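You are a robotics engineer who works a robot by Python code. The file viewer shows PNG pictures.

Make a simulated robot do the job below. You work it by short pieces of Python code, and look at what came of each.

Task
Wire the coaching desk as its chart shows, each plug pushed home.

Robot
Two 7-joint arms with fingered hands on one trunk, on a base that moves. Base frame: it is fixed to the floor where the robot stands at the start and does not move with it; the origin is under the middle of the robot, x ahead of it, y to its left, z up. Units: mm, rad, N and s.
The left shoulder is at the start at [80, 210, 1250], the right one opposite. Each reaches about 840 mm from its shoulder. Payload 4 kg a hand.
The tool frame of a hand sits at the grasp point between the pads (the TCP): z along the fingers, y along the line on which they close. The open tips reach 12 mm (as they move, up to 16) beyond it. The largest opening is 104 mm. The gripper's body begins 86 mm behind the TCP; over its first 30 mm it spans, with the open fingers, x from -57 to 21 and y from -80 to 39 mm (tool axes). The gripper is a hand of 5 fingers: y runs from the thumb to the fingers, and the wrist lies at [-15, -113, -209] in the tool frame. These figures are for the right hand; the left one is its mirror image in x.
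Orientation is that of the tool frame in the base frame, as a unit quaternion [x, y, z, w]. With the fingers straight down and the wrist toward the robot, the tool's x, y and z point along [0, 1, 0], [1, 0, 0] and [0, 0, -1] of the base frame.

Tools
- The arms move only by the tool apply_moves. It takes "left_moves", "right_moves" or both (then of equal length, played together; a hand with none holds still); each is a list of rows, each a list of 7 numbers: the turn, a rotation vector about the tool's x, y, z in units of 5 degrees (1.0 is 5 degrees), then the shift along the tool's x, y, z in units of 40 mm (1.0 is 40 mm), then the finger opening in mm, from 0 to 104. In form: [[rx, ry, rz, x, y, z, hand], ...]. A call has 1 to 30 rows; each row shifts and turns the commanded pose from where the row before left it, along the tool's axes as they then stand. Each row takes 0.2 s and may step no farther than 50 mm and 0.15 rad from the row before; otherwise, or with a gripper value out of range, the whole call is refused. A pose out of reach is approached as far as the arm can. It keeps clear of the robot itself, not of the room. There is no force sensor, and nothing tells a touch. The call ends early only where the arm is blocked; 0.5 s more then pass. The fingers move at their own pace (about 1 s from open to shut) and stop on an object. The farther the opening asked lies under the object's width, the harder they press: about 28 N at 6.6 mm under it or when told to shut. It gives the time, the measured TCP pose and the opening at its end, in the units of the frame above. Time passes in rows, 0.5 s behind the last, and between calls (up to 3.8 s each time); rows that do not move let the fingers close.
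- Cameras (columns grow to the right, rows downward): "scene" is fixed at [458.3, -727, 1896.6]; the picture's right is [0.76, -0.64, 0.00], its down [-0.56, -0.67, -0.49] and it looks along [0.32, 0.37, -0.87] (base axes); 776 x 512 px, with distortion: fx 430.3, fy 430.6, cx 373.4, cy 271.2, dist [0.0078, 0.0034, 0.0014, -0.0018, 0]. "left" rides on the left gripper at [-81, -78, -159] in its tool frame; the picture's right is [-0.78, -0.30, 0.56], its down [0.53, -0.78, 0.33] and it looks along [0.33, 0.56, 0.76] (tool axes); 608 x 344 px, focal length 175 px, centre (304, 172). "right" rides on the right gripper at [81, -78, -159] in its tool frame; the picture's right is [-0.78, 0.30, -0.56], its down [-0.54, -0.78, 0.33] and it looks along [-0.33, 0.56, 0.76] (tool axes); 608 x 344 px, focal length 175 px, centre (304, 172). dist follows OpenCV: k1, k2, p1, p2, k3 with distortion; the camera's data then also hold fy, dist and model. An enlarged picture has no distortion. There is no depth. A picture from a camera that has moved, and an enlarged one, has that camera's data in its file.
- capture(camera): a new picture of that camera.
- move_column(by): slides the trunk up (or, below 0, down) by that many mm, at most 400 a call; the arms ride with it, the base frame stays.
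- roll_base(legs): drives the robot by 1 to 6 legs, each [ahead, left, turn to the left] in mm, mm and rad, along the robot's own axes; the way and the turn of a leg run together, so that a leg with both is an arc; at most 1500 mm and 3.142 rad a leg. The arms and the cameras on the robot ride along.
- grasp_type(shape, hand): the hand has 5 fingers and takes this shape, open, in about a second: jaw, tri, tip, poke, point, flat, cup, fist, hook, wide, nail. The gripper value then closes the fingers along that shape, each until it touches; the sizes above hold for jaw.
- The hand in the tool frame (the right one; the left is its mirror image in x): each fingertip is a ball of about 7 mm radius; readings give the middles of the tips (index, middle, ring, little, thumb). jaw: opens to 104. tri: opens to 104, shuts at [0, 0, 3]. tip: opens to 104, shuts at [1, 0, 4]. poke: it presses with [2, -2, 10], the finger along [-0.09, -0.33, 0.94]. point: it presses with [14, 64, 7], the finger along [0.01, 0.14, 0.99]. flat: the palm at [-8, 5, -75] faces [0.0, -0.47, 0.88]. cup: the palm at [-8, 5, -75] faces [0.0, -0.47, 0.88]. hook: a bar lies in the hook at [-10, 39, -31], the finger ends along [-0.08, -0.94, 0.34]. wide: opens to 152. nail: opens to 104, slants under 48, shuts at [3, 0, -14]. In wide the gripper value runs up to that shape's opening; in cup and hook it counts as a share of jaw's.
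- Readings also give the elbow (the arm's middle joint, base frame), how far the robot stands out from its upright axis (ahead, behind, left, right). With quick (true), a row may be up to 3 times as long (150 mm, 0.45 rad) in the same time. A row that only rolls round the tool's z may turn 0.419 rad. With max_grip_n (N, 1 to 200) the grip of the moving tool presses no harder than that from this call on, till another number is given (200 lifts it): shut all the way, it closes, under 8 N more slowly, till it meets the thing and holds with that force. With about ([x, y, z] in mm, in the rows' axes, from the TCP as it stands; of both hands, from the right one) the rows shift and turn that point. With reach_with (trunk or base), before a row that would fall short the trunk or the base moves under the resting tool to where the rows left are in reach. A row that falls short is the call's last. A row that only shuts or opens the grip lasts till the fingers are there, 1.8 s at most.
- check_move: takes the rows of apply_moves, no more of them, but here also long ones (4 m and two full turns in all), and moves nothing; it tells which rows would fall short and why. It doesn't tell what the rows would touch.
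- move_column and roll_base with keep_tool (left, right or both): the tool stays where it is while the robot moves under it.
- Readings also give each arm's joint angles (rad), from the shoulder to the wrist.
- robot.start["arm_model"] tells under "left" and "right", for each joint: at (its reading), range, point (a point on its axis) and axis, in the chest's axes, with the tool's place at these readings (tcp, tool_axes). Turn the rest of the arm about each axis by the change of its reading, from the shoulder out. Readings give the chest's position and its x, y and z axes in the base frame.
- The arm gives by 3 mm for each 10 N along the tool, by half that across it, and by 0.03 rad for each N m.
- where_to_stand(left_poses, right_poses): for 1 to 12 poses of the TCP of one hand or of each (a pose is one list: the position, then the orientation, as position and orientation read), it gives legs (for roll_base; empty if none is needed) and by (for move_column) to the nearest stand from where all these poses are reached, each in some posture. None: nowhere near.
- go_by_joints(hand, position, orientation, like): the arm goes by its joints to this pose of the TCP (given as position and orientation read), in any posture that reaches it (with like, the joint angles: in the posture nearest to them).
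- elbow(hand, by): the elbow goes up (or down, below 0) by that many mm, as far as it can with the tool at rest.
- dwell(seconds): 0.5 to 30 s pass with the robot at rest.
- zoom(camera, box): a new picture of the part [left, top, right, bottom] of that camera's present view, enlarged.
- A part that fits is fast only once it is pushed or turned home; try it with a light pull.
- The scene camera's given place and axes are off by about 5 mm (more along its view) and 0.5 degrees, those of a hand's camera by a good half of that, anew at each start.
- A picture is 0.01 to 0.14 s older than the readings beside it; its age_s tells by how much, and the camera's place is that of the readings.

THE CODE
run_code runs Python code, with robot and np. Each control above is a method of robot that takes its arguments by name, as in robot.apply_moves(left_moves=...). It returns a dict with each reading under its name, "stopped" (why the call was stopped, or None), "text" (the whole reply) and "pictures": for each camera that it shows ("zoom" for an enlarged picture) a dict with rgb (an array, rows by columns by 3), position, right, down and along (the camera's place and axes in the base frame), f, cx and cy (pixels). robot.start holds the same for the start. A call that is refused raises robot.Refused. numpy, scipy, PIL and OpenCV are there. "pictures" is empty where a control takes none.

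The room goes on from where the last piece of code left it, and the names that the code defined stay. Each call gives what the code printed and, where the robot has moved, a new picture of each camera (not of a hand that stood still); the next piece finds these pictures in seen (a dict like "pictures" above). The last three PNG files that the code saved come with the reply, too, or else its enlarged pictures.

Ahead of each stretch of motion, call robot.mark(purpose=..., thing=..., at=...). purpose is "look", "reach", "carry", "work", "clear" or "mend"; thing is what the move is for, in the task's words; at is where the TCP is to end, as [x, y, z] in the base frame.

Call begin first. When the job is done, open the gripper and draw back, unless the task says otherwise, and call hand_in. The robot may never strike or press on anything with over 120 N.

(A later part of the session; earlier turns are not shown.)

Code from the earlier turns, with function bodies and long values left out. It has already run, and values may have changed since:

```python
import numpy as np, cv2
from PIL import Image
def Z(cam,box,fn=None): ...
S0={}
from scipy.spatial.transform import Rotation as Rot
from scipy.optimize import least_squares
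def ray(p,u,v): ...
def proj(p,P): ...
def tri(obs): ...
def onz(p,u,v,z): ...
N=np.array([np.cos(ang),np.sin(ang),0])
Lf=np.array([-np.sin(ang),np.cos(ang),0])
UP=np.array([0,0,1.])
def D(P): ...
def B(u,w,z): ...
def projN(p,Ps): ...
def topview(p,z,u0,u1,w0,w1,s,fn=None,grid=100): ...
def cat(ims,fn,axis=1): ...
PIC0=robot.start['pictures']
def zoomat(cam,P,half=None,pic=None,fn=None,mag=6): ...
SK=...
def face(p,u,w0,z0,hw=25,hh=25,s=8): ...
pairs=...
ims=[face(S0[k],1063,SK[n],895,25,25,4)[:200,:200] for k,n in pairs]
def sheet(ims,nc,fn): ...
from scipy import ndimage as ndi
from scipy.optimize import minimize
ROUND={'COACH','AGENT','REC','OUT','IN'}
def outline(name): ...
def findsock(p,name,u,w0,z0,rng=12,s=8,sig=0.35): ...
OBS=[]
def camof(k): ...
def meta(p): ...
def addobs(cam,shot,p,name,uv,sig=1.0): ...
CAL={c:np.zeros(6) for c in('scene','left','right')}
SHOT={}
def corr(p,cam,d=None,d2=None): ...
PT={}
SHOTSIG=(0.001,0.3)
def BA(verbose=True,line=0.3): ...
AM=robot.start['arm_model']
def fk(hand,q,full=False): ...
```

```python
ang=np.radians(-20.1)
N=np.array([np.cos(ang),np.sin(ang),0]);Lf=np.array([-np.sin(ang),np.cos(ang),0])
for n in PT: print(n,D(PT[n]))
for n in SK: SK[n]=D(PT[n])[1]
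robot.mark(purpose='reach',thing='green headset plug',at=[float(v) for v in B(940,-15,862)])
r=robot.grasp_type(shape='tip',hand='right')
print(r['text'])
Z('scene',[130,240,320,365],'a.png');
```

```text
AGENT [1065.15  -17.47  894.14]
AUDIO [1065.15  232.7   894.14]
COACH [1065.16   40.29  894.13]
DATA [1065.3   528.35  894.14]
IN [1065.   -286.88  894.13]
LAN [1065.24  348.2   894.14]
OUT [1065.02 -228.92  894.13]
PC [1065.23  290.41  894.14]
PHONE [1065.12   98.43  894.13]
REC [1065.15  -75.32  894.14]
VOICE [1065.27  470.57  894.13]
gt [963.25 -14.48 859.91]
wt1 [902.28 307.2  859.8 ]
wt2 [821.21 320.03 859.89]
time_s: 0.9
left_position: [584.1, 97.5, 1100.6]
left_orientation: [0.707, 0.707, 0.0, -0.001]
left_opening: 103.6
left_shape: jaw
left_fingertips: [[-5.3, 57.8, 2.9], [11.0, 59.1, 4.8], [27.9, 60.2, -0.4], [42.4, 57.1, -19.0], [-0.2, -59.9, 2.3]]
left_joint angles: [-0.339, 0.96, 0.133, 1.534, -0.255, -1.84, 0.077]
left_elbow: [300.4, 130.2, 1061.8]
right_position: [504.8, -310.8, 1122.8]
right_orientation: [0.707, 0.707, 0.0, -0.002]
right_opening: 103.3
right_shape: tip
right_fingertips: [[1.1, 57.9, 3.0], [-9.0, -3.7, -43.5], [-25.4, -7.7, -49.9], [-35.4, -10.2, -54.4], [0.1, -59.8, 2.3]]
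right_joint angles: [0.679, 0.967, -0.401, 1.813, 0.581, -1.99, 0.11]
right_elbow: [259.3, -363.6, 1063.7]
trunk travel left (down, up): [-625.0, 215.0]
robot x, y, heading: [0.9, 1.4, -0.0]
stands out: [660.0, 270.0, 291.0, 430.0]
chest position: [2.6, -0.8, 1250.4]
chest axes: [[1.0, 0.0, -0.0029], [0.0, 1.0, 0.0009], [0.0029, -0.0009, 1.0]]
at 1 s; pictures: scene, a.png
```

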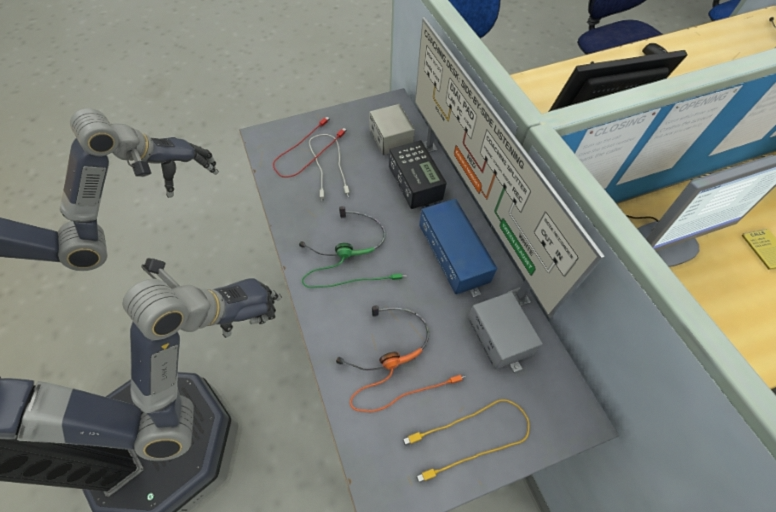

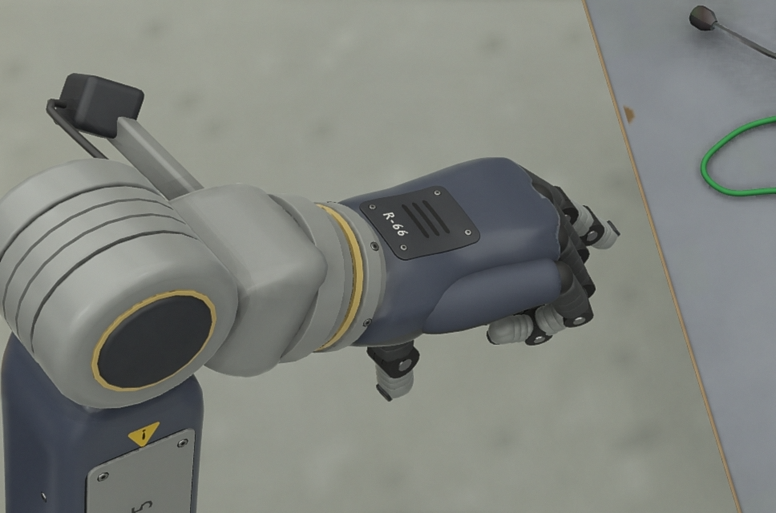

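```python
pr=robot.capture(camera='right')['pictures']['right'];pl=robot.capture(camera='left')['pictures']['left']
ps=robot.capture(camera='scene')['pictures']['scene']
a=topview(pr,0,0,1400,-800,900,0.45,grid=100);b=topview(pl,0,0,1400,-800,900,0.45,grid=100)
cat([a,b],'a.png')
Z('right',[0,0,400,344],'b.png')
Z('scene',[60,330,400,512],'c.png');
```

```text
at 1 s; pictures: a.png, b.png, c.png
```

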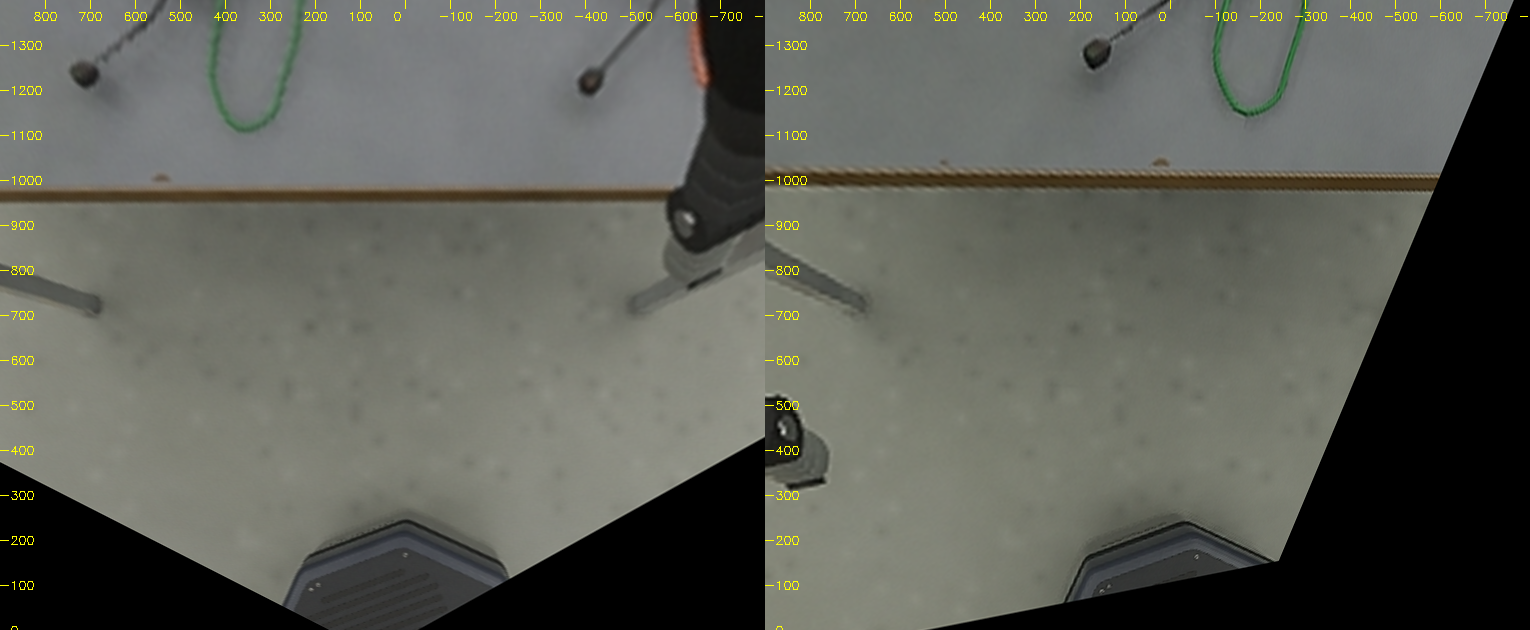

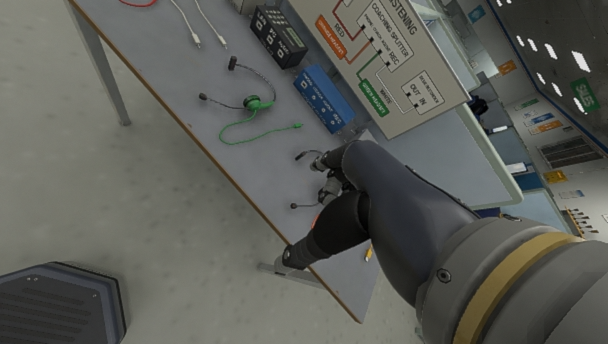

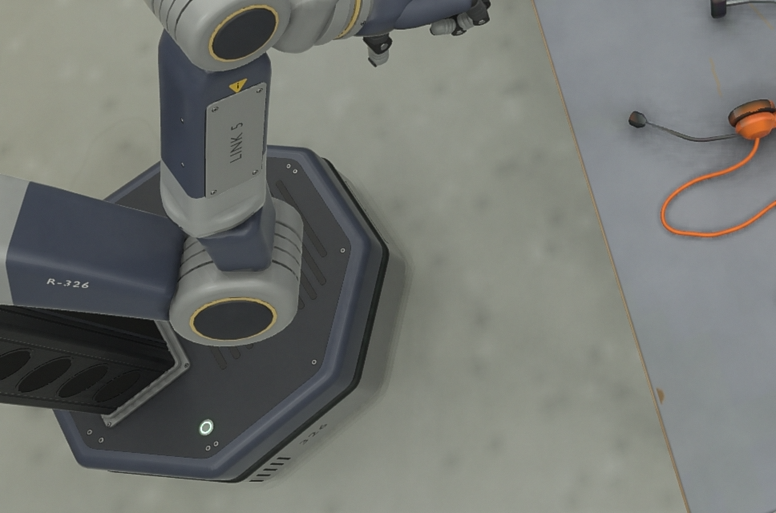

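```python
TH=np.radians(30)
def toolR(hand,phi,th=TH):
    a=np.cos(phi)*N+np.sin(phi)*Lf
    z=np.sin(th)*a-np.cos(th)*UP;x=np.cos(th)*a+np.sin(th)*UP
    if hand=='left': x=-x
    return np.stack([x,np.cross(z,x),z],1)
def rotm(a,t):
    K=np.array([[0,-a[2],a[1]],[a[2],0,-a[0]],[-a[1],a[0],0]]);return np.eye(3)+np.sin(t)*K+(1-np.cos(t))*K@K
AMX={h:dict(a=[np.array(a)/np.linalg.norm(a) for a in AM[h]['axis']],p=[np.array(p,float) for p in AM[h]['point']],at=np.array(AM[h]['at']),tcp=np.array(AM[h]['tcp']),M=Rot.from_matrix(np.array(AM[h]['tool_axes']).T).as_matrix(),lo=np.array(AM[h]['range'])[:,0],hi=np.array(AM[h]['range'])[:,1]) for h in AM}
def fkj(hand,q):
    m=AMX[hand];R=np.eye(3);t=np.zeros(3);pts=[];ax=[]
    for i in range(7):
        pts.append(R@m['p'][i]+t);ax.append(R@m['a'][i])
        Ri=rotm(m['a'][i],q[i]-m['at'][i]);t=R@(m['p'][i]-Ri@m['p'][i])+t;R=R@Ri
    P=R@m['tcp']+t
    J=np.array([np.r_[np.cross(a,P-p),a*200] for a,p in zip(ax,pts)]).T
    return P,R@m['M'],pts,J
def ik(hand,P,M,q0,it=60):
    m=AMX[hand];q=np.array(q0,float);mid=(m['lo']+m['hi'])/2;hw=(m['hi']-m['lo'])/2
    for k in range(it):
        p,R,pts,J=fkj(hand,q)
        e=np.r_[P-p,200*Rot.from_matrix(M@R.T).as_rotvec()]
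        Jp=J.T@np.linalg.inv(J@J.T+100*np.eye(6))
        s=(q-mid)/hw
        dq=Jp@e+(np.eye(7)-Jp@J)@(-0.15*s**5-0.02*s)*(k<it-8)
        dq*=min(1,0.3/max(1e-9,np.abs(dq).max()));q=np.clip(q+dq,m['lo'],m['hi'])
    return q,np.linalg.norm(e),pts
def chest(u,w,hd,z):
    return B(u,w,z),Rot.from_euler('z',ang+hd).as_matrix()
def trystand(st,hand,P,phi,th=TH):
    c,Rc=chest(*st);q=AMX[hand]['at'].copy()
    sg=1 if hand=='right' else -1
    # walk from the natural yaw
    ph0=sg*np.pi/2+st[2]
    for f in (0.25,.5,.75,1):
        q,e,pts=ik(hand,Rc.T@(P-c),Rc.T@toolR(hand,ph0+(phi-ph0)*f,th*f),q,25 if f<1 else 60)
    return q,round(e,1),D(c+Rc@pts[3])
d2r=np.radians
for zs in (1250,1350):
  print('chest z',zs)
  for nm,st,h,P,ph in [('g pick',(420,180,0,zs),'right',B(935,-10,865),-12),('g ins',(420,180,0,zs),'right',B(1048,-17,897),0),('o pick',(420,180,0,zs),'right',B(955,-325,865),-3),('o ins',(420,180,0,zs),'right',B(1048,40,897),0),
    ('r1 pick',(420,560,0,zs),'right',B(925,640,865),32),('r ins',(420,560,0,zs),'right',B(1048,98,897),0),
    ('w pick',(420,0,0,zs),'left',B(830,350,865),-110),('w ins',(420,-100,0,zs),'left',B(1048,-75,897),0),('w ins2',(420,-400,0,zs),'left',B(1048,-287,897),0),
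    ('y pick',(420,-450,0,zs),'right',B(815,-495,865),180),('y pickL',(420,-450,0,zs),'left',B(815,-415,865),-180),('y insR',(420,400,0,zs),'right',B(1048,348,897),0),('y insL',(420,400,0,zs),'left',B(1048,470,897),0)]:
    print(nm,*trystand(st,h,P,d2r(ph)))
```

```text
chest z 1250
g pick [-0.61  0.37  0.26  1.39 -0.91 -1.68  2.18] 0.0 [569.22  27.3  964.25]
g ins [-0.4   0.63  0.21  1.13 -0.87 -1.43  1.94] 0.0 [644.48  38.61 997.7 ]
o pick [ 0.31  0.4   0.23  1.35 -0.5  -1.04  1.35] 0.0 [593.23 -55.07 967.07]
o ins [-0.53  0.7   0.25  1.02 -0.93 -1.47  2.05] 0.0 [ 649.37   65.66 1009.56]
r1 pick [-0.87  0.5  -0.02  1.21 -0.77 -1.48  2.05] 0.0 [578.47 446.27 977.35]
r ins [ 0.21  0.65  0.18  1.1  -0.6  -1.09  1.46] 0.0 [659.04 319.71 999.61]
w pick [ 0.9   0.41 -0.11  1.34  0.86 -1.8  -0.79] 0.0 [558.36 291.54 967.15]
w ins [-0.75  0.95  0.44  0.64 -1.16 -1.48  2.29] 0.0 [ 662.17  -53.06 1060.61]
w ins2 [-0.7   0.78  0.52  0.95 -1.13 -1.41  2.06] 0.0 [ 642.88 -325.03 1025.7 ]
y pick [ 0.44  0.78 -1.11  1.12  1.49 -1.62 -0.89] 0.0 [ 674.53 -762.57 1031.64]
y pickL [ 0.28  0.67 -0.78  1.11  1.26 -1.74 -0.9 ] 0.0 [ 661.01 -176.59 1006.43]
y insR [-0.66  0.86  0.25  0.76 -0.99 -1.52  2.24] 0.0 [ 663.82  325.69 1040.14]
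y insL [-0.73  0.85  0.5   0.82 -1.16 -1.45  2.16] 0.0 [ 649.86  460.24 1040.27]
chest z 1350
g pick [-0.48  0.33  0.1   1.1  -0.84 -1.49  2.45] 0.0 [ 566.84    9.79 1060.77]
g ins [-0.34  0.6   0.12  0.84 -0.87 -1.23  2.2 ] 0.0 [ 639.25   24.11 1091.32]
o pick [ 0.29  0.38  0.29  1.05 -0.64 -0.75  1.53] 0.0 [ 587.5   -50.01 1064.76]
o ins [-0.45  0.67  0.13  0.72 -0.9  -1.29  2.31] 0.0 [ 650.73   48.15 1104.26]
r1 pick [-0.83  0.48 -0.09  0.9  -0.78 -1.26  2.31] 0.0 [ 580.19  439.69 1075.66]
r ins [ 0.23  0.61  0.18  0.82 -0.72 -0.82  1.67] 0.0 [ 650.51  318.72 1094.4 ]
w pick [ 0.68  0.39  0.24  1.04  0.69 -1.64 -1.09] 0.0 [ 574.64  266.96 1065.27]
w ins [-0.61  1.03  0.1   0.11 -0.95 -1.28  2.67] 0.0 [ 697.49  -31.96 1178.56]
w ins2 [-0.58  0.74  0.37  0.63 -1.09 -1.26  2.34] 0.0 [ 651.09 -299.56 1117.36]
y pick [ 0.22  0.63 -0.77  0.79  1.22 -1.57 -1.18] 0.0 [ 656.15 -709.08 1100.82]
y pickL [-0.01  0.57 -0.3   0.78  0.91 -1.67 -1.23] 0.0 [ 643.79 -234.12 1088.18]
y insR [-0.56  0.89  0.01  0.36 -0.85 -1.33  2.55] 0.0 [ 682.75  308.24 1145.7 ]
y insL [-0.61  0.84  0.3   0.45 -1.07 -1.29  2.47] 0.0 [ 667.11  485.66 1136.89]
at 1 s; pictures: none, as the robot has not moved
```

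```python
from scipy.spatial import ConvexHull
_s=np.array([[np.cos(a)*np.cos(b),np.sin(a)*np.cos(b),np.sin(b)] for a in np.arange(12)*np.pi/6 for b in(-1.05,-.52,0,.52,1.05)]+[[0,0,1],[0,0,-1]])
def rbox(x0,x1,w,h,r):
    c=np.array([[x,y,z] for x in(x0+r,x1-r) for y in(-w/2+r,w/2-r) for z in(-h/2+r,h/2-r)])
    return (c[:,None]+r*_s[None]).reshape(-1,3) if r>0 else c
def ring(x,r): a=np.arange(24)*np.pi/12;return np.stack([x+0*a,r*np.cos(a),r*np.sin(a)],1)
DIM={'jack':np.array([28,13,13,14,3.5,3.5]),'rj':np.array([28,16,13,11.5,11.5,8.])}
def parts(kind,d=None):
    L,W,H,nl,nw,nh=DIM[kind] if d is None else d
    body=rbox(-L,0,W,H,1.4)
    boot=np.r_[ring(-L,4.2),ring(-L-9,2.6)]
    if kind=='jack': nose=np.r_[ring(0,nw/2),ring(nl-nw/2,nw/2),ring(nl-nw*.25,nw*.433),ring(nl-nw*.067,nw*.25),[[nl,0,0]]]
    else: nose=rbox(0,nl,nw,nh,0)
    return [body,nose,boot]
def plugR(phi,pitch=0,roll=0): return Rot.from_euler('ZYX',[ang+phi,-pitch,roll]).as_matrix()
def silh(p,kind,P,R,d=None,step=4):
    ps=parts(kind,d);uv=[projN(p,P+x@R.T) for x in ps];hs=[ConvexHull(u) for u in uv];out=[]
    for i in range(2):
        v=hs[i].vertices
        for a,b in zip(v,np.roll(v,-1)):
            e=uv[i][b]-uv[i][a];l=np.linalg.norm(e)
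            if l<1e-6: continue
            n=np.array([e[1],-e[0]])/l;k=int(l/step+ (0.5 if l>step else (a%3==0)*1.0))
            for t in (np.arange(k)+.5)/max(k,1):
                q=uv[i][a]+t*e
                if any(j!=i and (hs[j].equations[:,:2]@q+hs[j].equations[:,2]).max()<2 for j in range(3)): continue
                out.append((i,a,b,t,q,n))
    return out,[u[h.vertices] for u,h in zip(uv,hs)]
def edgesearch(p,S,rng):
    if '_g' not in p: p['_g']=ndi.gaussian_filter(p['rgb'].astype(np.float32),(0.8,0.8,0))
    g=p['_g'];ts=np.arange(-rng,rng+.01,.25);res=[]
    for i,a,b,t,q,n in S:
        xy=q+ts[:,None]*n
        if xy.min()<1 or xy[:,0].max()>g.shape[1]-2 or xy[:,1].max()>g.shape[0]-2: continue
        v=np.stack([ndi.map_coordinates(g[...,c],[xy[:,1],xy[:,0]],order=1) for c in range(3)],1)
        dv=ndi.gaussian_filter1d(v,2.5,axis=0,order=1)*4
        lum=dv.mean(1);ch=dv-lum[:,None]
        m=np.sqrt((0.35 if i==0 else 1)*lum**2+(ch**2).sum(1)*(2 if i==0 else .3))
        k=np.argmax(m*np.exp(-.5*(ts/(rng*.9))**2))
        while 0<k<len(ts)-1 and max(m[k-1],m[k+1])>m[k]: k+=1 if m[k+1]>m[k-1] else -1
        if 0<k<len(ts)-1 and m[k]>2.5: res.append((i,a,b,t,xy[k],n))
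    return res
def fitplug(pics,kind,P,R,free=(0,1,2,3,4,5),dims=(),rngs=(3,2,1.2,.8,.6),keep=None,prior=None):
    d=DIM[kind].astype(float).copy();P=np.array(P,float);free=list(free);dims=list(dims);P0,R0=P.copy(),R.copy()
    for rg in rngs:
        E=[]
        for p in pics:
            sc=p['f']/((P-p['position'])@p['along'])
            S,_=silh(p,kind,P,R,d,step=max(2,sc*.7))
            if keep is not None:
                ps=parts(kind,d);S=[s for s in S if keep(s[0],ps[s[0]][s[1]]*(1-s[3])+ps[s[0]][s[2]]*s[3])]
            E.append((p,sc,edgesearch(p,S,max(2.5,rg*sc))))
        def ap(x):
            f=np.zeros(6);f[free]=x[:len(free)];dd=d.copy();dd[dims]+=x[len(free):]
            return P+R@f[:3],R@Rot.from_rotvec(f[3:]/20).as_matrix(),dd
        def res(x):
            P2,R2,dd=ap(x);ps=parts(kind,dd);r=[]
            for p,sc,e in E:
                if not e: continue
                X=np.array([ps[i][a]*(1-t)+ps[i][b]*t for i,a,b,t,q,n in e])
                r.append(((projN(p,P2+X@R2.T)-np.array([k[4] for k in e]))*np.array([k[5] for k in e])).sum(1)/sc)
            r.append(0.02*x)
            if prior is not None: r.append(np.r_[R0.T@(P2-P0),np.degrees(Rot.from_matrix(R0.T@R2).as_rotvec())]/np.array(prior)*.5)
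            return np.concatenate(r)
        o=least_squares(res,np.zeros(len(free)+len(dims)),loss='cauchy',f_scale=max(.2,rg*.3))
        P,R,d=ap(o.x)
    return P,R,d,round(float(np.median(np.abs(o.fun))),2)
def overlay(p,kind,P,R,d=None,size=400,mm=70,extra=()):
    _,hs=silh(p,kind,P,R,d);c=projN(p,P+R@np.array([-8,0,0]));sc=p['f']/((P-p['position'])@p['along']);k=size/(mm*sc)
    A=np.array([[k,0,size/2-k*c[0]],[0,k,size/2-k*c[1]]])
    im=cv2.warpAffine(p['rgb'],A,(size,size),flags=cv2.INTER_CUBIC)
    for h in hs: cv2.polylines(im,[np.round((h*k+A[:,2])*16).astype(np.int32)],True,(255,0,255),1,cv2.LINE_AA,4)
    for X in extra:
        q=np.atleast_2d(projN(p,np.array(X)))*k+A[:,2]
        if len(q)==1: cv2.drawMarker(im,tuple(int(round(v)) for v in q[0]),(0,255,255),cv2.MARKER_CROSS,9,1)
        else: cv2.polylines(im,[np.round(q*16).astype(np.int32)],True,(0,255,255),1,cv2.LINE_AA,4)
    return im
def pose_s(P,R):
    e=Rot.from_matrix(R).as_euler('ZYX');return 'uwz %s yaw %.1f pitch %.1f roll %.1f'%(D(P),np.degrees((e[0]-ang+np.pi)%(2*np.pi)-np.pi),-np.degrees(e[1]),np.degrees(e[2]))
def C0(k): return corr(S0[k],camof(k))
ims=[];PL={}
for nm,ks,tip,ph in [('w1',['w','Lw','Rw'],'wt1',-98),('w2',['w','Lw','Rw'],'wt2',-109),('g',['g','Lg','R3'],'gt',-11)]:
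    pics=[C0(k) for k in ks];R=plugR(d2r(ph));P=PT[tip]-R[:,0]*13
    P,R,d,e=fitplug(pics,'jack',P,R,free=(0,1,2,5),dims=(0,1,2,3,4))
    print(nm,pose_s(P,R),d,e);PL[nm]=(P,R)
    ims+=[overlay(p,'jack',P,R,d) for p in pics]
sheet(ims,3,'a.png')
```

```text
w1 uwz [903.4  319.16 860.7 ] yaw -98.9 pitch -0.0 roll 0.0 [27.74 12.12 11.38 13.1  -0.02  3.5 ] 0.12
w2 uwz [824.62 331.49 860.54] yaw -107.6 pitch -0.0 roll 0.0 [27.68 12.16 11.4  12.91  1.78  3.5 ] 0.12
g uwz [951.41 -10.64 859.62] yaw -15.3 pitch -0.0 roll 0.0 [26.87 11.95 12.4  15.33  1.59  3.5 ] 0.09
at 1 s; pictures: a.png
```

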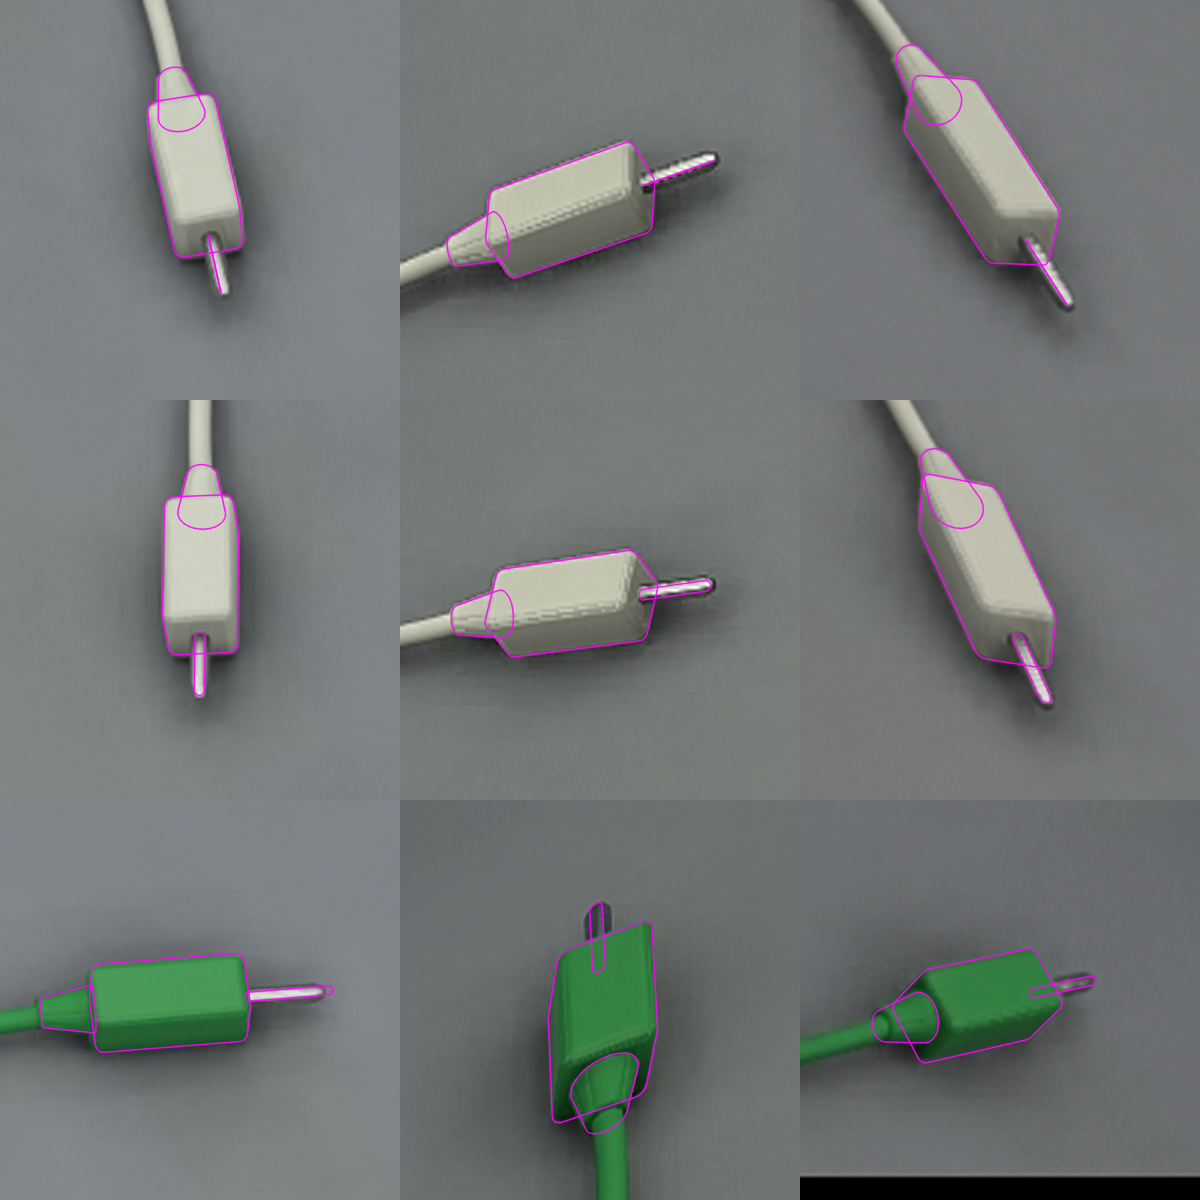

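```python
DIM['jack']=np.array([27.5,12,12,14,3.5,3.5])
ST={}
def upd(r):
    ST.update({k:v for k,v in r.items() if k not in('pictures',)})
    if r.get('stopped'): print('STOPPED:',r['stopped'])
    return r
upd(r)
def tcp(h): return np.array(ST[h+'_position'],float),Rot.from_quat(ST[h+'_orientation']).as_matrix()
def leg_to(u,w,hd=0):
    x,y,th=ST['robot x, y, heading'];T=B(u,w,0)[:2]-[x,y];dth=ang+hd-th
    a=th+dth/2;k=1 if abs(dth)<1e-4 else (dth/2)/np.sin(dth/2)
    return [float(k*(np.cos(a)*T[0]+np.sin(a)*T[1])),float(k*(-np.sin(a)*T[0]+np.cos(a)*T[1])),float(dth)]
def show():
    x,y,th=ST['robot x, y, heading']
    print('t',ST['time_s'],'robot',D([x,y,0])[:2],round(np.degrees(th-ang),1),'chest z',ST['chest position'][2])
    for h in('left','right'): print(h,D(ST[h+'_position']),'open',ST[h+'_opening'],'q',ST[h+'_joint angles'],'elbow',D(ST[h+'_elbow']),'tips',ST[h+'_fingertips'][0],ST[h+'_fingertips'][4])
lg=leg_to(420,250);print(lg)
robot.mark(purpose='reach',thing='green headset plug',at=[float(v) for v in B(935,-6,865)])
r=upd(robot.roll_base(legs=[lg]));show()
```

```text
[458.88995642584996, 172.2169735902049, -0.3508111796508603]
t 4.6 robot [418.13 249.49] 0.3 chest z 1249.5
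left [ 999.74  354.57 1099.9 ] open 103.6 q [-0.339, 0.96, 0.133, 1.534, -0.255, -1.84, 0.077] elbow [ 714.69  385.38 1061.1 ] tips [-5.3, 57.8, 2.9] [-0.2, -59.9, 2.3]
right [ 923.16  -53.93 1121.4 ] open 103.9 q [0.679, 0.967, -0.401, 1.81, 0.581, -1.988, 0.108] elbow [ 677.8  -110.92 1062.8 ] tips [0.8, 57.9, 1.6] [0.4, -59.8, 2.9]
at 5 s; pictures: scene, right, left
```

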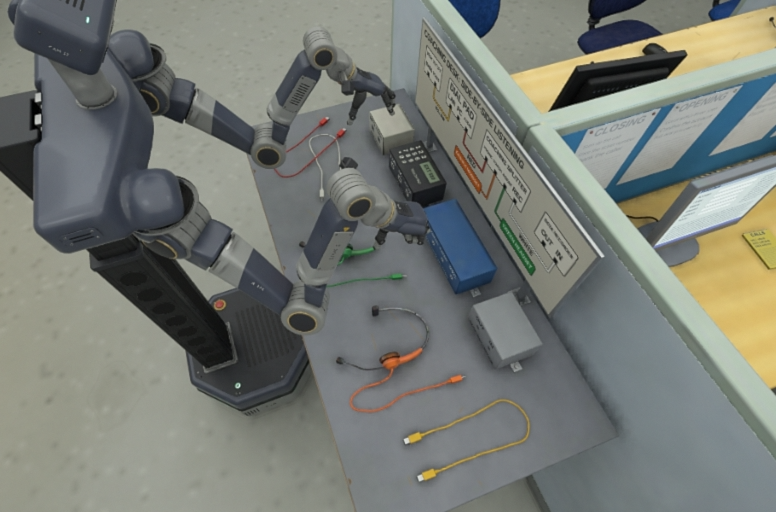

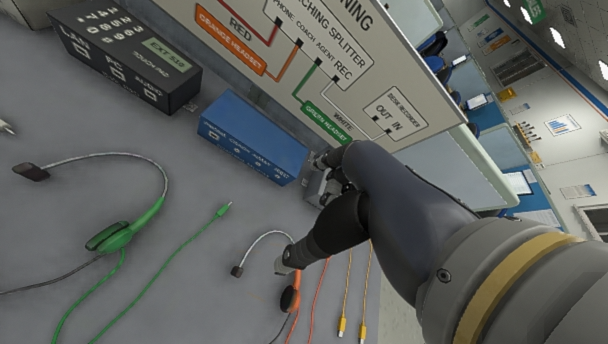

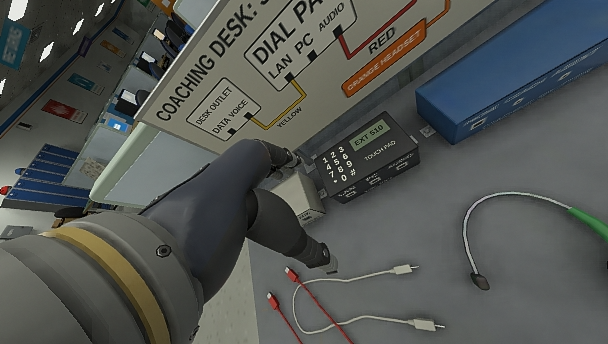

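```python
PK={'w1':'jack','w2':'jack','g':'jack','o':'jack','r1':'rj','r2':'rj','y1':'rj','y2':'rj'}
OBS=[o for o in OBS if o['name'] not in('wt1','wt2','gt')]
for k in('wt1','wt2','gt'): PT.pop(k,None)
def cp(p,cam,shot=None): return corr(p,cam,None,SHOT.get(shot))
def plugobs(p,cam,shot,nm,rngs=(4,3,2,1.2,.8,.6)):
    q=cp(p,cam,shot);P,R=PL[nm]
    P2,R2,d,e=fitplug([q],PK[nm],P,R,free=(0,1),rngs=rngs)
    c=P2+R2@np.array([-14,0,0]);sc=q['f']/((c-q['position'])@q['along'])
    addobs(cam,shot,p,nm,projN(q,c),max(.6,.25*sc))
    PT.setdefault(nm,c)
    return overlay(q,PK[nm],P2,R2,size=250)
def sockobs(p,cam,shot,n,rng=6):
    q=cp(p,cam,shot);d=D(PT[n]);uv,wz,s_=findsock(q,n,d[0],d[1],d[2],rng=rng)
    sc=q['f']/((PT[n]-q['position'])@q['along'])
    addobs(cam,shot,p,n,uv,max(.5,.15*sc))
    im=face(q,d[0],wz[0],wz[1],25,25,5)[:250,:250].copy();cv2.drawMarker(im,(125,125),(255,0,255),cv2.MARKER_CROSS,15,1)
    cv2.putText(im,'%s %.1f %.1f s%.1f'%(n,wz[0]-d[1],wz[1]-d[2],s_),(3,240),0,.5,(255,255,0),1)
    return im
def look(cam,P,mag=6):
    return zoomat(cam,P,pic=corr(CUR[cam],cam),mag=mag)
def cap(*cams):
    for c in cams: CUR[c]=robot.capture(camera=c)['pictures'][c]
CUR={};cap('scene','left','right')
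# first guesses for the other plugs from the start pictures
ims=[]
for nm,k,u,w,ph in [('o','o',973,-322,-2),('r1','red',936,648,33),('r2','red',973,577,35),('y1','y',795,-415,180),('y2','y',792,-493,180)]:
    P,R,d,e=fitplug([C0(k)],PK[nm],B(u,w,860.3),plugR(d2r(ph)),free=(0,1,5),rngs=(8,6,4,3,2,1.2,.8,.6))
    PL[nm]=(P,R);print(nm,pose_s(P,R),e);ims.append(overlay(C0(k),PK[nm],P,R,size=250))
sheet(ims,5,'a.png')
```

```text
o uwz [ 979.72 -322.35  860.3 ] yaw -3.8 pitch -0.0 roll 0.0 0.07
r1 uwz [930.71 650.16 860.3 ] yaw 21.6 pitch -0.0 roll 0.0 0.26
r2 uwz [977.66 582.77 860.3 ] yaw 36.4 pitch -0.0 roll 0.0 0.16
y1 uwz [ 806.55 -409.43  860.3 ] yaw 179.6 pitch -0.0 roll 0.0 0.21
y2 uwz [ 788.91 -492.44  860.3 ] yaw -172.5 pitch -0.0 roll 0.0 0.29
at 5 s; pictures: a.png
```

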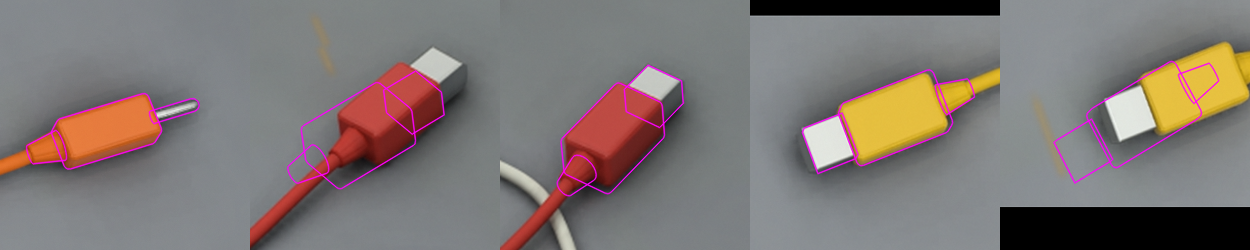

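```python
ZD=854.2
def cmask(rgb,c):
    h=cv2.cvtColor(rgb,cv2.COLOR_RGB2HSV).astype(int);H,S_,V=h[...,0],h[...,1],h[...,2]
    if c=='r': return ((H<6)|(H>170))&(S_>110)&(V>40)
    if c=='o': return (H>=6)&(H<18)&(S_>120)&(V>60)
    if c=='y': return (H>=18)&(H<34)&(S_>120)&(V>60)
    if c=='g': return (H>45)&(H<85)&(S_>90)&(V>35)
    if c=='w': return (H>18)&(H<50)&(S_>12)&(S_<80)&(V>np.median(V)*1.08)
def blob(q,nm,near):
    sc=q['f']/((near-q['position'])@q['along']);m=cmask(q['rgb'],nm[0]).astype(np.uint8)
    k=int(sc*9)|1;m=cv2.morphologyEx(cv2.morphologyEx(m,cv2.MORPH_CLOSE,np.ones((3,3))),cv2.MORPH_OPEN,cv2.getStructuringElement(cv2.MORPH_ELLIPSE,(k,k)))
    n,lab,stt,cen=cv2.connectedComponentsWithStats(m);uv=projN(q,near)
    i=1+np.argmin(np.linalg.norm(cen[1:]-uv,axis=1));return onz(q,*cen[i],near[2])
def refit(q,nm,phi=None,near=None,**kw):
    P,R=PL[nm]
    if phi is not None: R=plugR(d2r(phi))
    c=blob(q,nm,P+R@[-14,0,0] if near is None else near)
    return fitplug([q],PK[nm],c+R@[14.3,0,0],R,free=(0,1,5),rngs=(2.5,2,1.5,1.2,.8,.6),**kw)
ims=[]
for nm,k,ph in [('r1','red',31),('r2','red',35),('y1','y',180),('y2','y',180)]:
    P,R,d,e=refit(C0(k),nm,ph,dims=(0,1,3,4) if nm[0]=='y' else ())
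    PL[nm]=(P,R);print(nm,pose_s(P,R),d,e);ims.append(overlay(C0(k),PK[nm],P,R,d,size=300))
S1={}
S1['Lr']=look('left',(PL['r1'][0]+PL['r2'][0])/2)
for nm in('r1','r2'):
    pics=[C0('red'),corr(S1['Lr'],'left')]
    P,R,d,e=fitplug(pics,'rj',*PL[nm],free=(0,1,2,5),dims=range(6),rngs=(4,3,2,1.5,1.2,.8,.6))
    print(nm,pose_s(P,R),d,e);ims+=[overlay(p,'rj',P,R,d,size=300) for p in pics]
sheet(ims,4,'a.png')
```

```text
r1 uwz [940.61 656.9  860.3 ] yaw 31.7 pitch -0.0 roll 0.0 [28.  16.  13.  11.5 11.5  8. ] 0.32
r2 uwz [977.67 582.77 860.3 ] yaw 36.4 pitch -0.0 roll 0.0 [28.  16.  13.  11.5 11.5  8. ] 0.18
y1 uwz [ 805.97 -409.15  860.3 ] yaw 178.5 pitch -0.0 roll 0.0 [27.1  15.62 13.   10.83 10.31  8.  ] 0.07
y2 uwz [ 805.77 -489.12  860.3 ] yaw 179.1 pitch -0.0 roll 0.0 [26.37 15.68 13.   11.64 10.93  8.  ] 0.01
r1 uwz [940.74 655.2  861.26] yaw 32.3 pitch -0.0 roll 0.0 [27.11 15.01 12.2  11.44 10.93  5.94] 0.1
r2 uwz [975.88 573.33 870.48] yaw 36.1 pitch -0.0 roll 0.0 [24.47 14.34 13.08 10.76 12.35  5.07] 0.07
at 5 s; pictures: a.png
```

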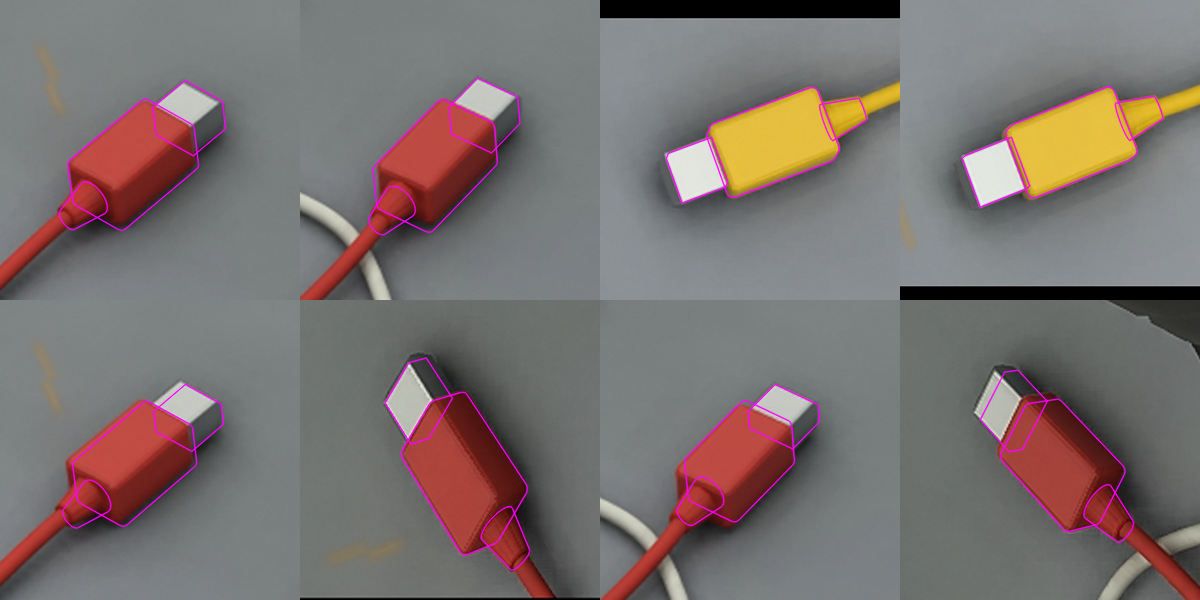

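```python
DIM['rj']=np.array([26.7,15.5,12.5,11.5,11,8.])
ims=[]
for nm,ks in [('w1',['w','Lw','Rw']),('w2',['w','Lw','Rw']),('g',['g','Lg','R3']),('o',['o']),('r1',['red']),('r2',['red']),('y1',['y']),('y2',['y'])]:
    for k in ks: plugobs(S0[k],camof(k),camof(k)+'0',nm)
OBS=[o for o in OBS if o['name']!='o'];PT.pop('o')
for nm in('r1','r2'): ims.append(plugobs(S1['Lr'],'left','left1',nm))
p=look('left',(PL['w1'][0]+PL['w2'][0])/2,5)
for nm in('w1','w2'): ims.append(plugobs(p,'left','left1',nm))
for n in('LAN','PC','AUDIO','PHONE','COACH'): ims.append(sockobs(look('left',PT[n]),'left','left1',n,8))
for n in('LAN','PC','AUDIO','PHONE','COACH','AGENT','REC'): ims.append(sockobs(look('right',PT[n]),'right','right1',n,8))
for nm in('g','y1','y2'): ims.append(plugobs(look('right',PL[nm][0]),'right','right1',nm))
sheet(ims,5,'a.png')
```

```text
at 5 s; pictures: a.png
```

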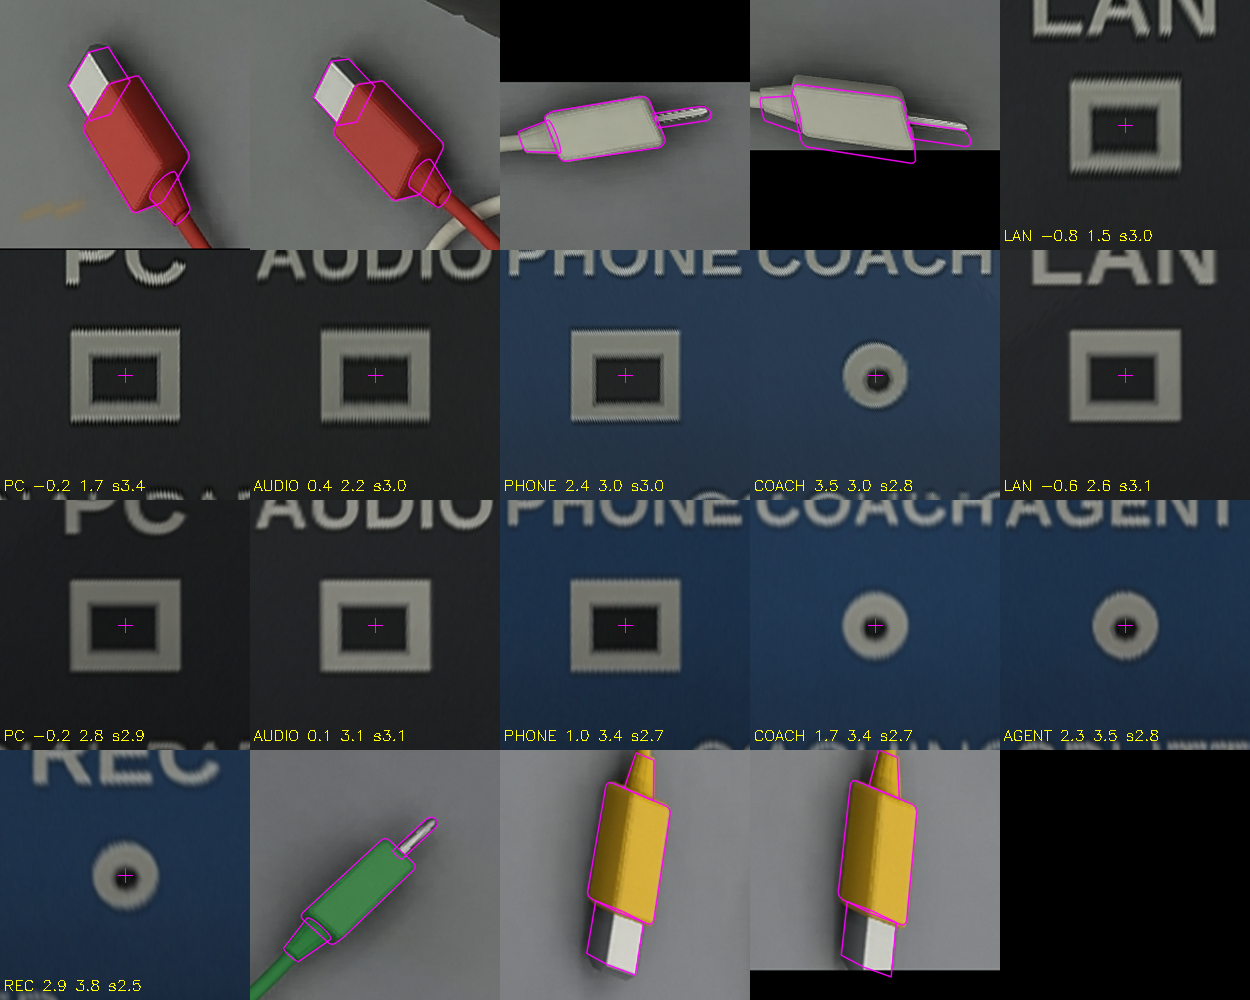

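```python
OBS=[o for o in OBS if not(o['name']=='w2' and o['shot']=='left1')]
def BA(verbose=True,line=0.2):
    global ZD
    names=sorted({o['name'] for o in OBS});shots=sorted({o['shot'] for o in OBS if o['cam']!='scene'})
    cams=['scene','left','right']
    x0=np.concatenate([CAL[c] for c in cams]+[SHOT.get(s,np.zeros(6)) for s in shots]+[PT[n] for n in names]+[[1063,0,895,ZD]])
    def un(x):
        c={k:x[6*i:6*i+6] for i,k in enumerate(cams)};o=18
        s={k:x[o+6*i:o+6*i+6] for i,k in enumerate(shots)};o+=6*len(shots)
        p={k:x[o+3*i:o+3*i+3] for i,k in enumerate(names)}
        return c,s,p,x[-4:]
    Ms=[]
    for o in OBS:
        M=np.stack([o['pic'][k] for k in('right','down','along')],1);U,_,Vt=np.linalg.svd(M);Ms.append(U@Vt)
    Ms=np.array(Ms);Cs=np.array([o['pic']['position'] for o in OBS]);F=np.array([o['pic']['f'] for o in OBS]);CC=np.array([[o['pic']['cx'],o['pic']['cy']] for o in OBS])
    UV=np.array([o['uv'] for o in OBS]);SG=np.array([o['sig'] for o in OBS]);z6=np.zeros(6)
    def res(x):
        c,s,p,ln=un(x)
        d=np.array([c[o['cam']]+s.get(o['shot'],z6) for o in OBS]);X=np.array([p[o['name']] for o in OBS])
        v=Rot.from_rotvec(-d[:,:3]).apply(np.einsum('nji,nj->ni',Ms,X-Cs)-d[:,3:])
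        r=list(((CC+F[:,None]*v[:,:2]/v[:,2:]-UV)/SG[:,None]).ravel())
        r+=list(c['scene']/np.array([.006]*3+[4,4,7]))
        for k in('left','right'): r+=list(c[k]/np.array([.0035]*3+[2.2]*3))
        for k in shots: r+=list(s[k]/np.array([SHOTSIG[0]]*3+[SHOTSIG[1]]*3))
        for n in names:
            if n in SK:
                d=D(p[n]);r+=[(d[0]-ln[0]-ln[1]*d[1]/1000)/line,(d[2]-ln[2])/0.1]
            elif n in PK: r+=[(p[n][2]-ln[3]-DIM[PK[n]][2]/2)/0.4]
        return np.array(r)
    R=least_squares(res,x0,x_scale='jac',loss='soft_l1',f_scale=2)
    c,s,p,ln=un(R.x);CAL.update(c);SHOT.update(s);PT.update(p);ZD=ln[3]
    cov=np.linalg.inv(R.jac.T@R.jac);sd=np.sqrt(np.diag(cov));sc,ss,sp,sl=un(sd)
    print('cost',round(R.cost,1),'line',ln,sl)
    if verbose:
        for k in cams: print(k,np.degrees(c[k][:3]),c[k][3:],'sd',np.degrees(sc[k][:3]),sc[k][3:])
        for k in shots[-12:]: print(k,np.degrees(s[k][:3]),s[k][3:])
        for n in names: print(n,D(p[n]),sp[n])
    rr=R.fun[:2*len(OBS)].reshape(-1,2)
    print('big',[(o['shot'],o['name'],r.round(1).tolist()) for o,r in zip(OBS,rr) if np.abs(r).max()>2.5])
    return ln
ln=BA()
```

```text
cost 9.9 line [1067.33   -1.26  891.16  851.19] [1.49 1.83 1.74 1.76]
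scene [ 0.38 -0.19  0.4 ] [ 5.53  0.11 -2.96] sd [0.09 0.11 0.1 ] [2.33 2.08 2.2 ]
left [-0.12  0.2  -0.35] [-1.83  0.22 -0.52] sd [0.09 0.07 0.09] [1.78 1.64 1.63]
right [-0.19 -0.09 -0.04] [0.01 0.94 1.67] sd [0.08 0.08 0.08] [1.5  1.46 1.54]
left0 [-0.04  0.02 -0.01] [0.12 0.06 0.08]
left1 [ 0.03 -0.   -0.01] [-0.16 -0.06 -0.09]
right0 [ 0.03 -0.02 -0.01] [-0.05 -0.13 -0.01]
right1 [-0.05  0.01  0.01] [0.05 0.14 0.04]
AGENT [1067.38  -17.15  891.16] [1.5  1.47 1.75]
AUDIO [1067.    233.98  891.17] [1.74 1.73 1.75]
COACH [1067.32   40.88  891.14] [1.55 1.52 1.75]
DATA [1066.68  530.94  891.16] [2.16 2.18 1.75]
IN [1067.67 -287.36  891.16] [1.39 1.36 1.75]
LAN [1066.87  349.95  891.15] [1.89 1.89 1.75]
OUT [1067.6  -229.23  891.16] [1.4  1.36 1.75]
PC [1066.93  291.94  891.16] [1.81 1.81 1.75]
PHONE [1067.21   99.06  891.17] [1.6  1.58 1.75]
REC [1067.48  -75.22  891.17] [1.46 1.43 1.75]
VOICE [1066.74  472.93  891.15] [2.07 2.09 1.75]
g [939.54  -7.07 857.26] [1.46 1.45 1.76]
r1 [928.42 652.72 857.43] [2.29 2.48 1.8 ]
r2 [967.33 577.81 857.4 ] [2.2  2.32 1.8 ]
w1 [906.93 334.97 857.28] [1.8  1.88 1.76]
w2 [829.9  346.93 857.12] [1.83 1.92 1.76]
y1 [ 822.73 -410.74  857.45] [1.37 1.31 1.78]
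y2 [ 822.07 -490.74  857.4 ] [1.41 1.35 1.79]
big []
at 5 s; pictures: none, as the robot has not moved
```

```python
from scipy.interpolate import CubicSpline,PchipInterpolator
from scipy.spatial.transform import Slerp,RotationSpline
CMD={};GRIP={'left':104.,'right':104.}
def cur(h): return CMD[h] if h in CMD else tcp(h)
def dense(h,wps,n=400):
    P0,R0=cur(h);Ps=[P0]+[np.array(w[0],float) for w in wps];Rs=[R0]+[w[1] for w in wps];G=[GRIP[h]]+[w[2] for w in wps]
    seg=[max(np.linalg.norm(Ps[i+1]-Ps[i])/45,Rot.from_matrix(Rs[i].T@Rs[i+1]).magnitude()/.135,1e-3) for i in range(len(wps))]
    t=np.r_[0,np.cumsum(seg)];tt=np.linspace(0,t[-1],n)
    Pd=np.array(Ps)@np.stack([N,Lf,UP],1)
    P=PchipInterpolator(t,Pd)(tt)@np.stack([N,Lf,UP],0)
    return tt,P,Slerp(t,Rot.from_matrix(Rs))(tt),np.interp(tt,t,G)
def plan(h,wps,n=None,vmax=42,wmax=.13,ease=.55):
    tt,P,R,G=dense(h,wps)
    ds=np.maximum(np.linalg.norm(np.diff(P,axis=0),axis=1)/vmax,(R[:-1].inv()*R[1:]).magnitude()/wmax)+1e-9
    s=np.r_[0,np.cumsum(ds)]
    if n is None: n=max(2,int(np.ceil(s[-1]*1.05+2.5*ease+.5)))
    k=np.arange(n)+.5;v=np.minimum(1,np.minimum((k+.3)/(2.4),(n-k+.1)/(3.0))) if ease else np.ones(n)
    f=np.cumsum(v)/v.sum()*s[-1];idx=np.interp(f,s,np.arange(len(s)))
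    Pn=np.stack([np.interp(idx,np.arange(len(s)),P[:,i]) for i in range(3)],1);Rn=Slerp(np.arange(len(s)),R)(np.clip(idx,0,len(s)-1)).as_matrix();Gn=np.interp(idx,np.arange(len(s)),G)
    return list(zip(Pn,Rn,Gn))
def torows(h,poses):
    p,R=cur(h);rows=[]
    for P,M,g in poses:
        rows.append([float(v) for v in np.r_[Rot.from_matrix(R.T@M).as_rotvec()/d2r(5),R.T@(P-p)/40,g]]);p,R=P,M
    return rows
def run(chk=True,**kw):
    hs=[h for h in('left','right') if h in kw];poses={h:kw.pop(h) for h in hs};n=max(len(poses[h]) for h in hs)
    for h in hs: poses[h]=poses[h]+[poses[h][-1]]*(n-len(poses[h]))
    k=int(np.ceil(n/30));sz=int(np.ceil(n/k))
    for i in range(0,n,sz):
        a={h+'_moves':torows(h,poses[h][i:i+sz]) for h in hs}
        r=upd(robot.apply_moves(**a,**kw))
        for h in hs:
            P,M,g=poses[h][min(n,i+sz)-1];CMD[h]=(P,M);GRIP[h]=float(g)
            p,R=tcp(h);print(h,'rows',len(a[h+'_moves']),'err',D(p-P),np.degrees(Rot.from_matrix(R@M.T).as_rotvec()@np.stack([N,Lf,UP],1)),'open',ST[h+'_opening'])
        if r.get('stopped'):
            for h in hs: CMD.pop(h,None)
            print(r['text'][:400]);break
    return r
def check(**kw):
    r=robot.check_move(**{h+'_moves':torows(h,p) for h,p in kw.items()});print(r['text'][:600])
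PINCH={'right':np.array([.5,0,3.]),'left':np.array([-.5,0,3.])}
def yawof(R): return (np.arctan2(R[1,0],R[0,0])-ang+np.pi)%(2*np.pi)-np.pi
def grasp_pose(h,nm,back=17,up=8.2,th=TH):
    P,R=PL[nm];M=toolR(h,yawof(R),th);c=P-back*R[:,0];c[2]=ZD+up
    return c-M@PINCH[h],M
def mark(purpose,thing,P): robot.mark(purpose=purpose,thing=thing,at=[round(float(v),1) for v in P])
for nm in PL:
    if nm in PT: PL[nm]=(PT[nm]+PL[nm][1]@[14,0,0],PL[nm][1])
G,M=grasp_pose('right','g')
ps=plan('right',[(G+40*UP,M,32)])
print(len(ps));check(right=ps)
```

```text
18
every row is in reach
right fingertips at the last pose, as now bent (base frame): [[842.0, -374.0, 902.0], [852.0, -304.0, 940.0], [839.0, -291.0, 938.0], [829.0, -283.0, 938.0], [911.0, -277.0, 902.0]]
at 5 s; pictures: scene
```

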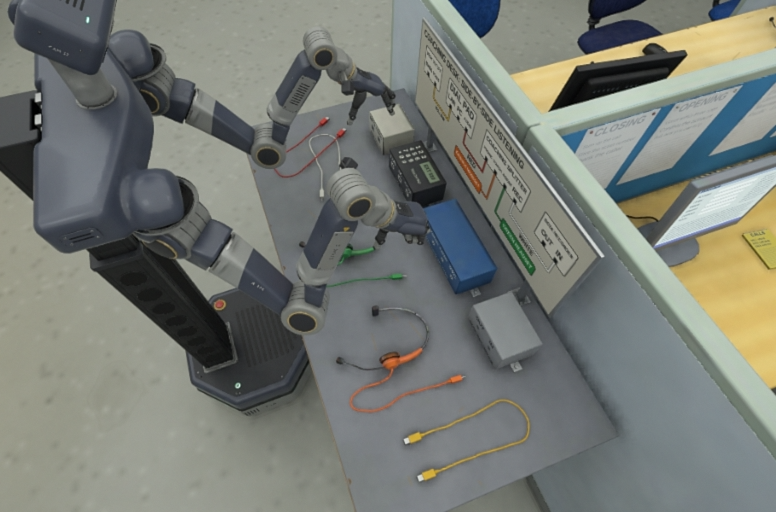

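```python
mark('reach','green headset plug',G)
r=run(right=ps);show();cap('right','scene')
pg=look('right',PL['g'][0],4);Image.fromarray(pg['rgb']).save('a.png')
```

```text
right rows 18 err [-1.59  0.65  1.46] [-0.08  0.02 -0.29] open 31.1
t 9.3 robot [418.22 249.52] 0.3 chest z 1250.3
left [ 997.93  354.86 1100.  ] open 103.6 q [-0.339, 0.962, 0.133, 1.534, -0.255, -1.841, 0.077] elbow [ 714.69  385.38 1061.1 ] tips [-5.3, 57.8, 2.9] [-0.2, -59.9, 2.3]
right [933.19  -5.11 903.2 ] open 31.1 q [0.175, 0.401, -0.564, 1.546, -0.63, -1.866, 2.182] elbow [594.45  16.17 968.3 ] tips [-1.0, 24.0, 3.7] [-0.3, -24.6, 2.7]
at 9 s; pictures: scene, right, a.png
```

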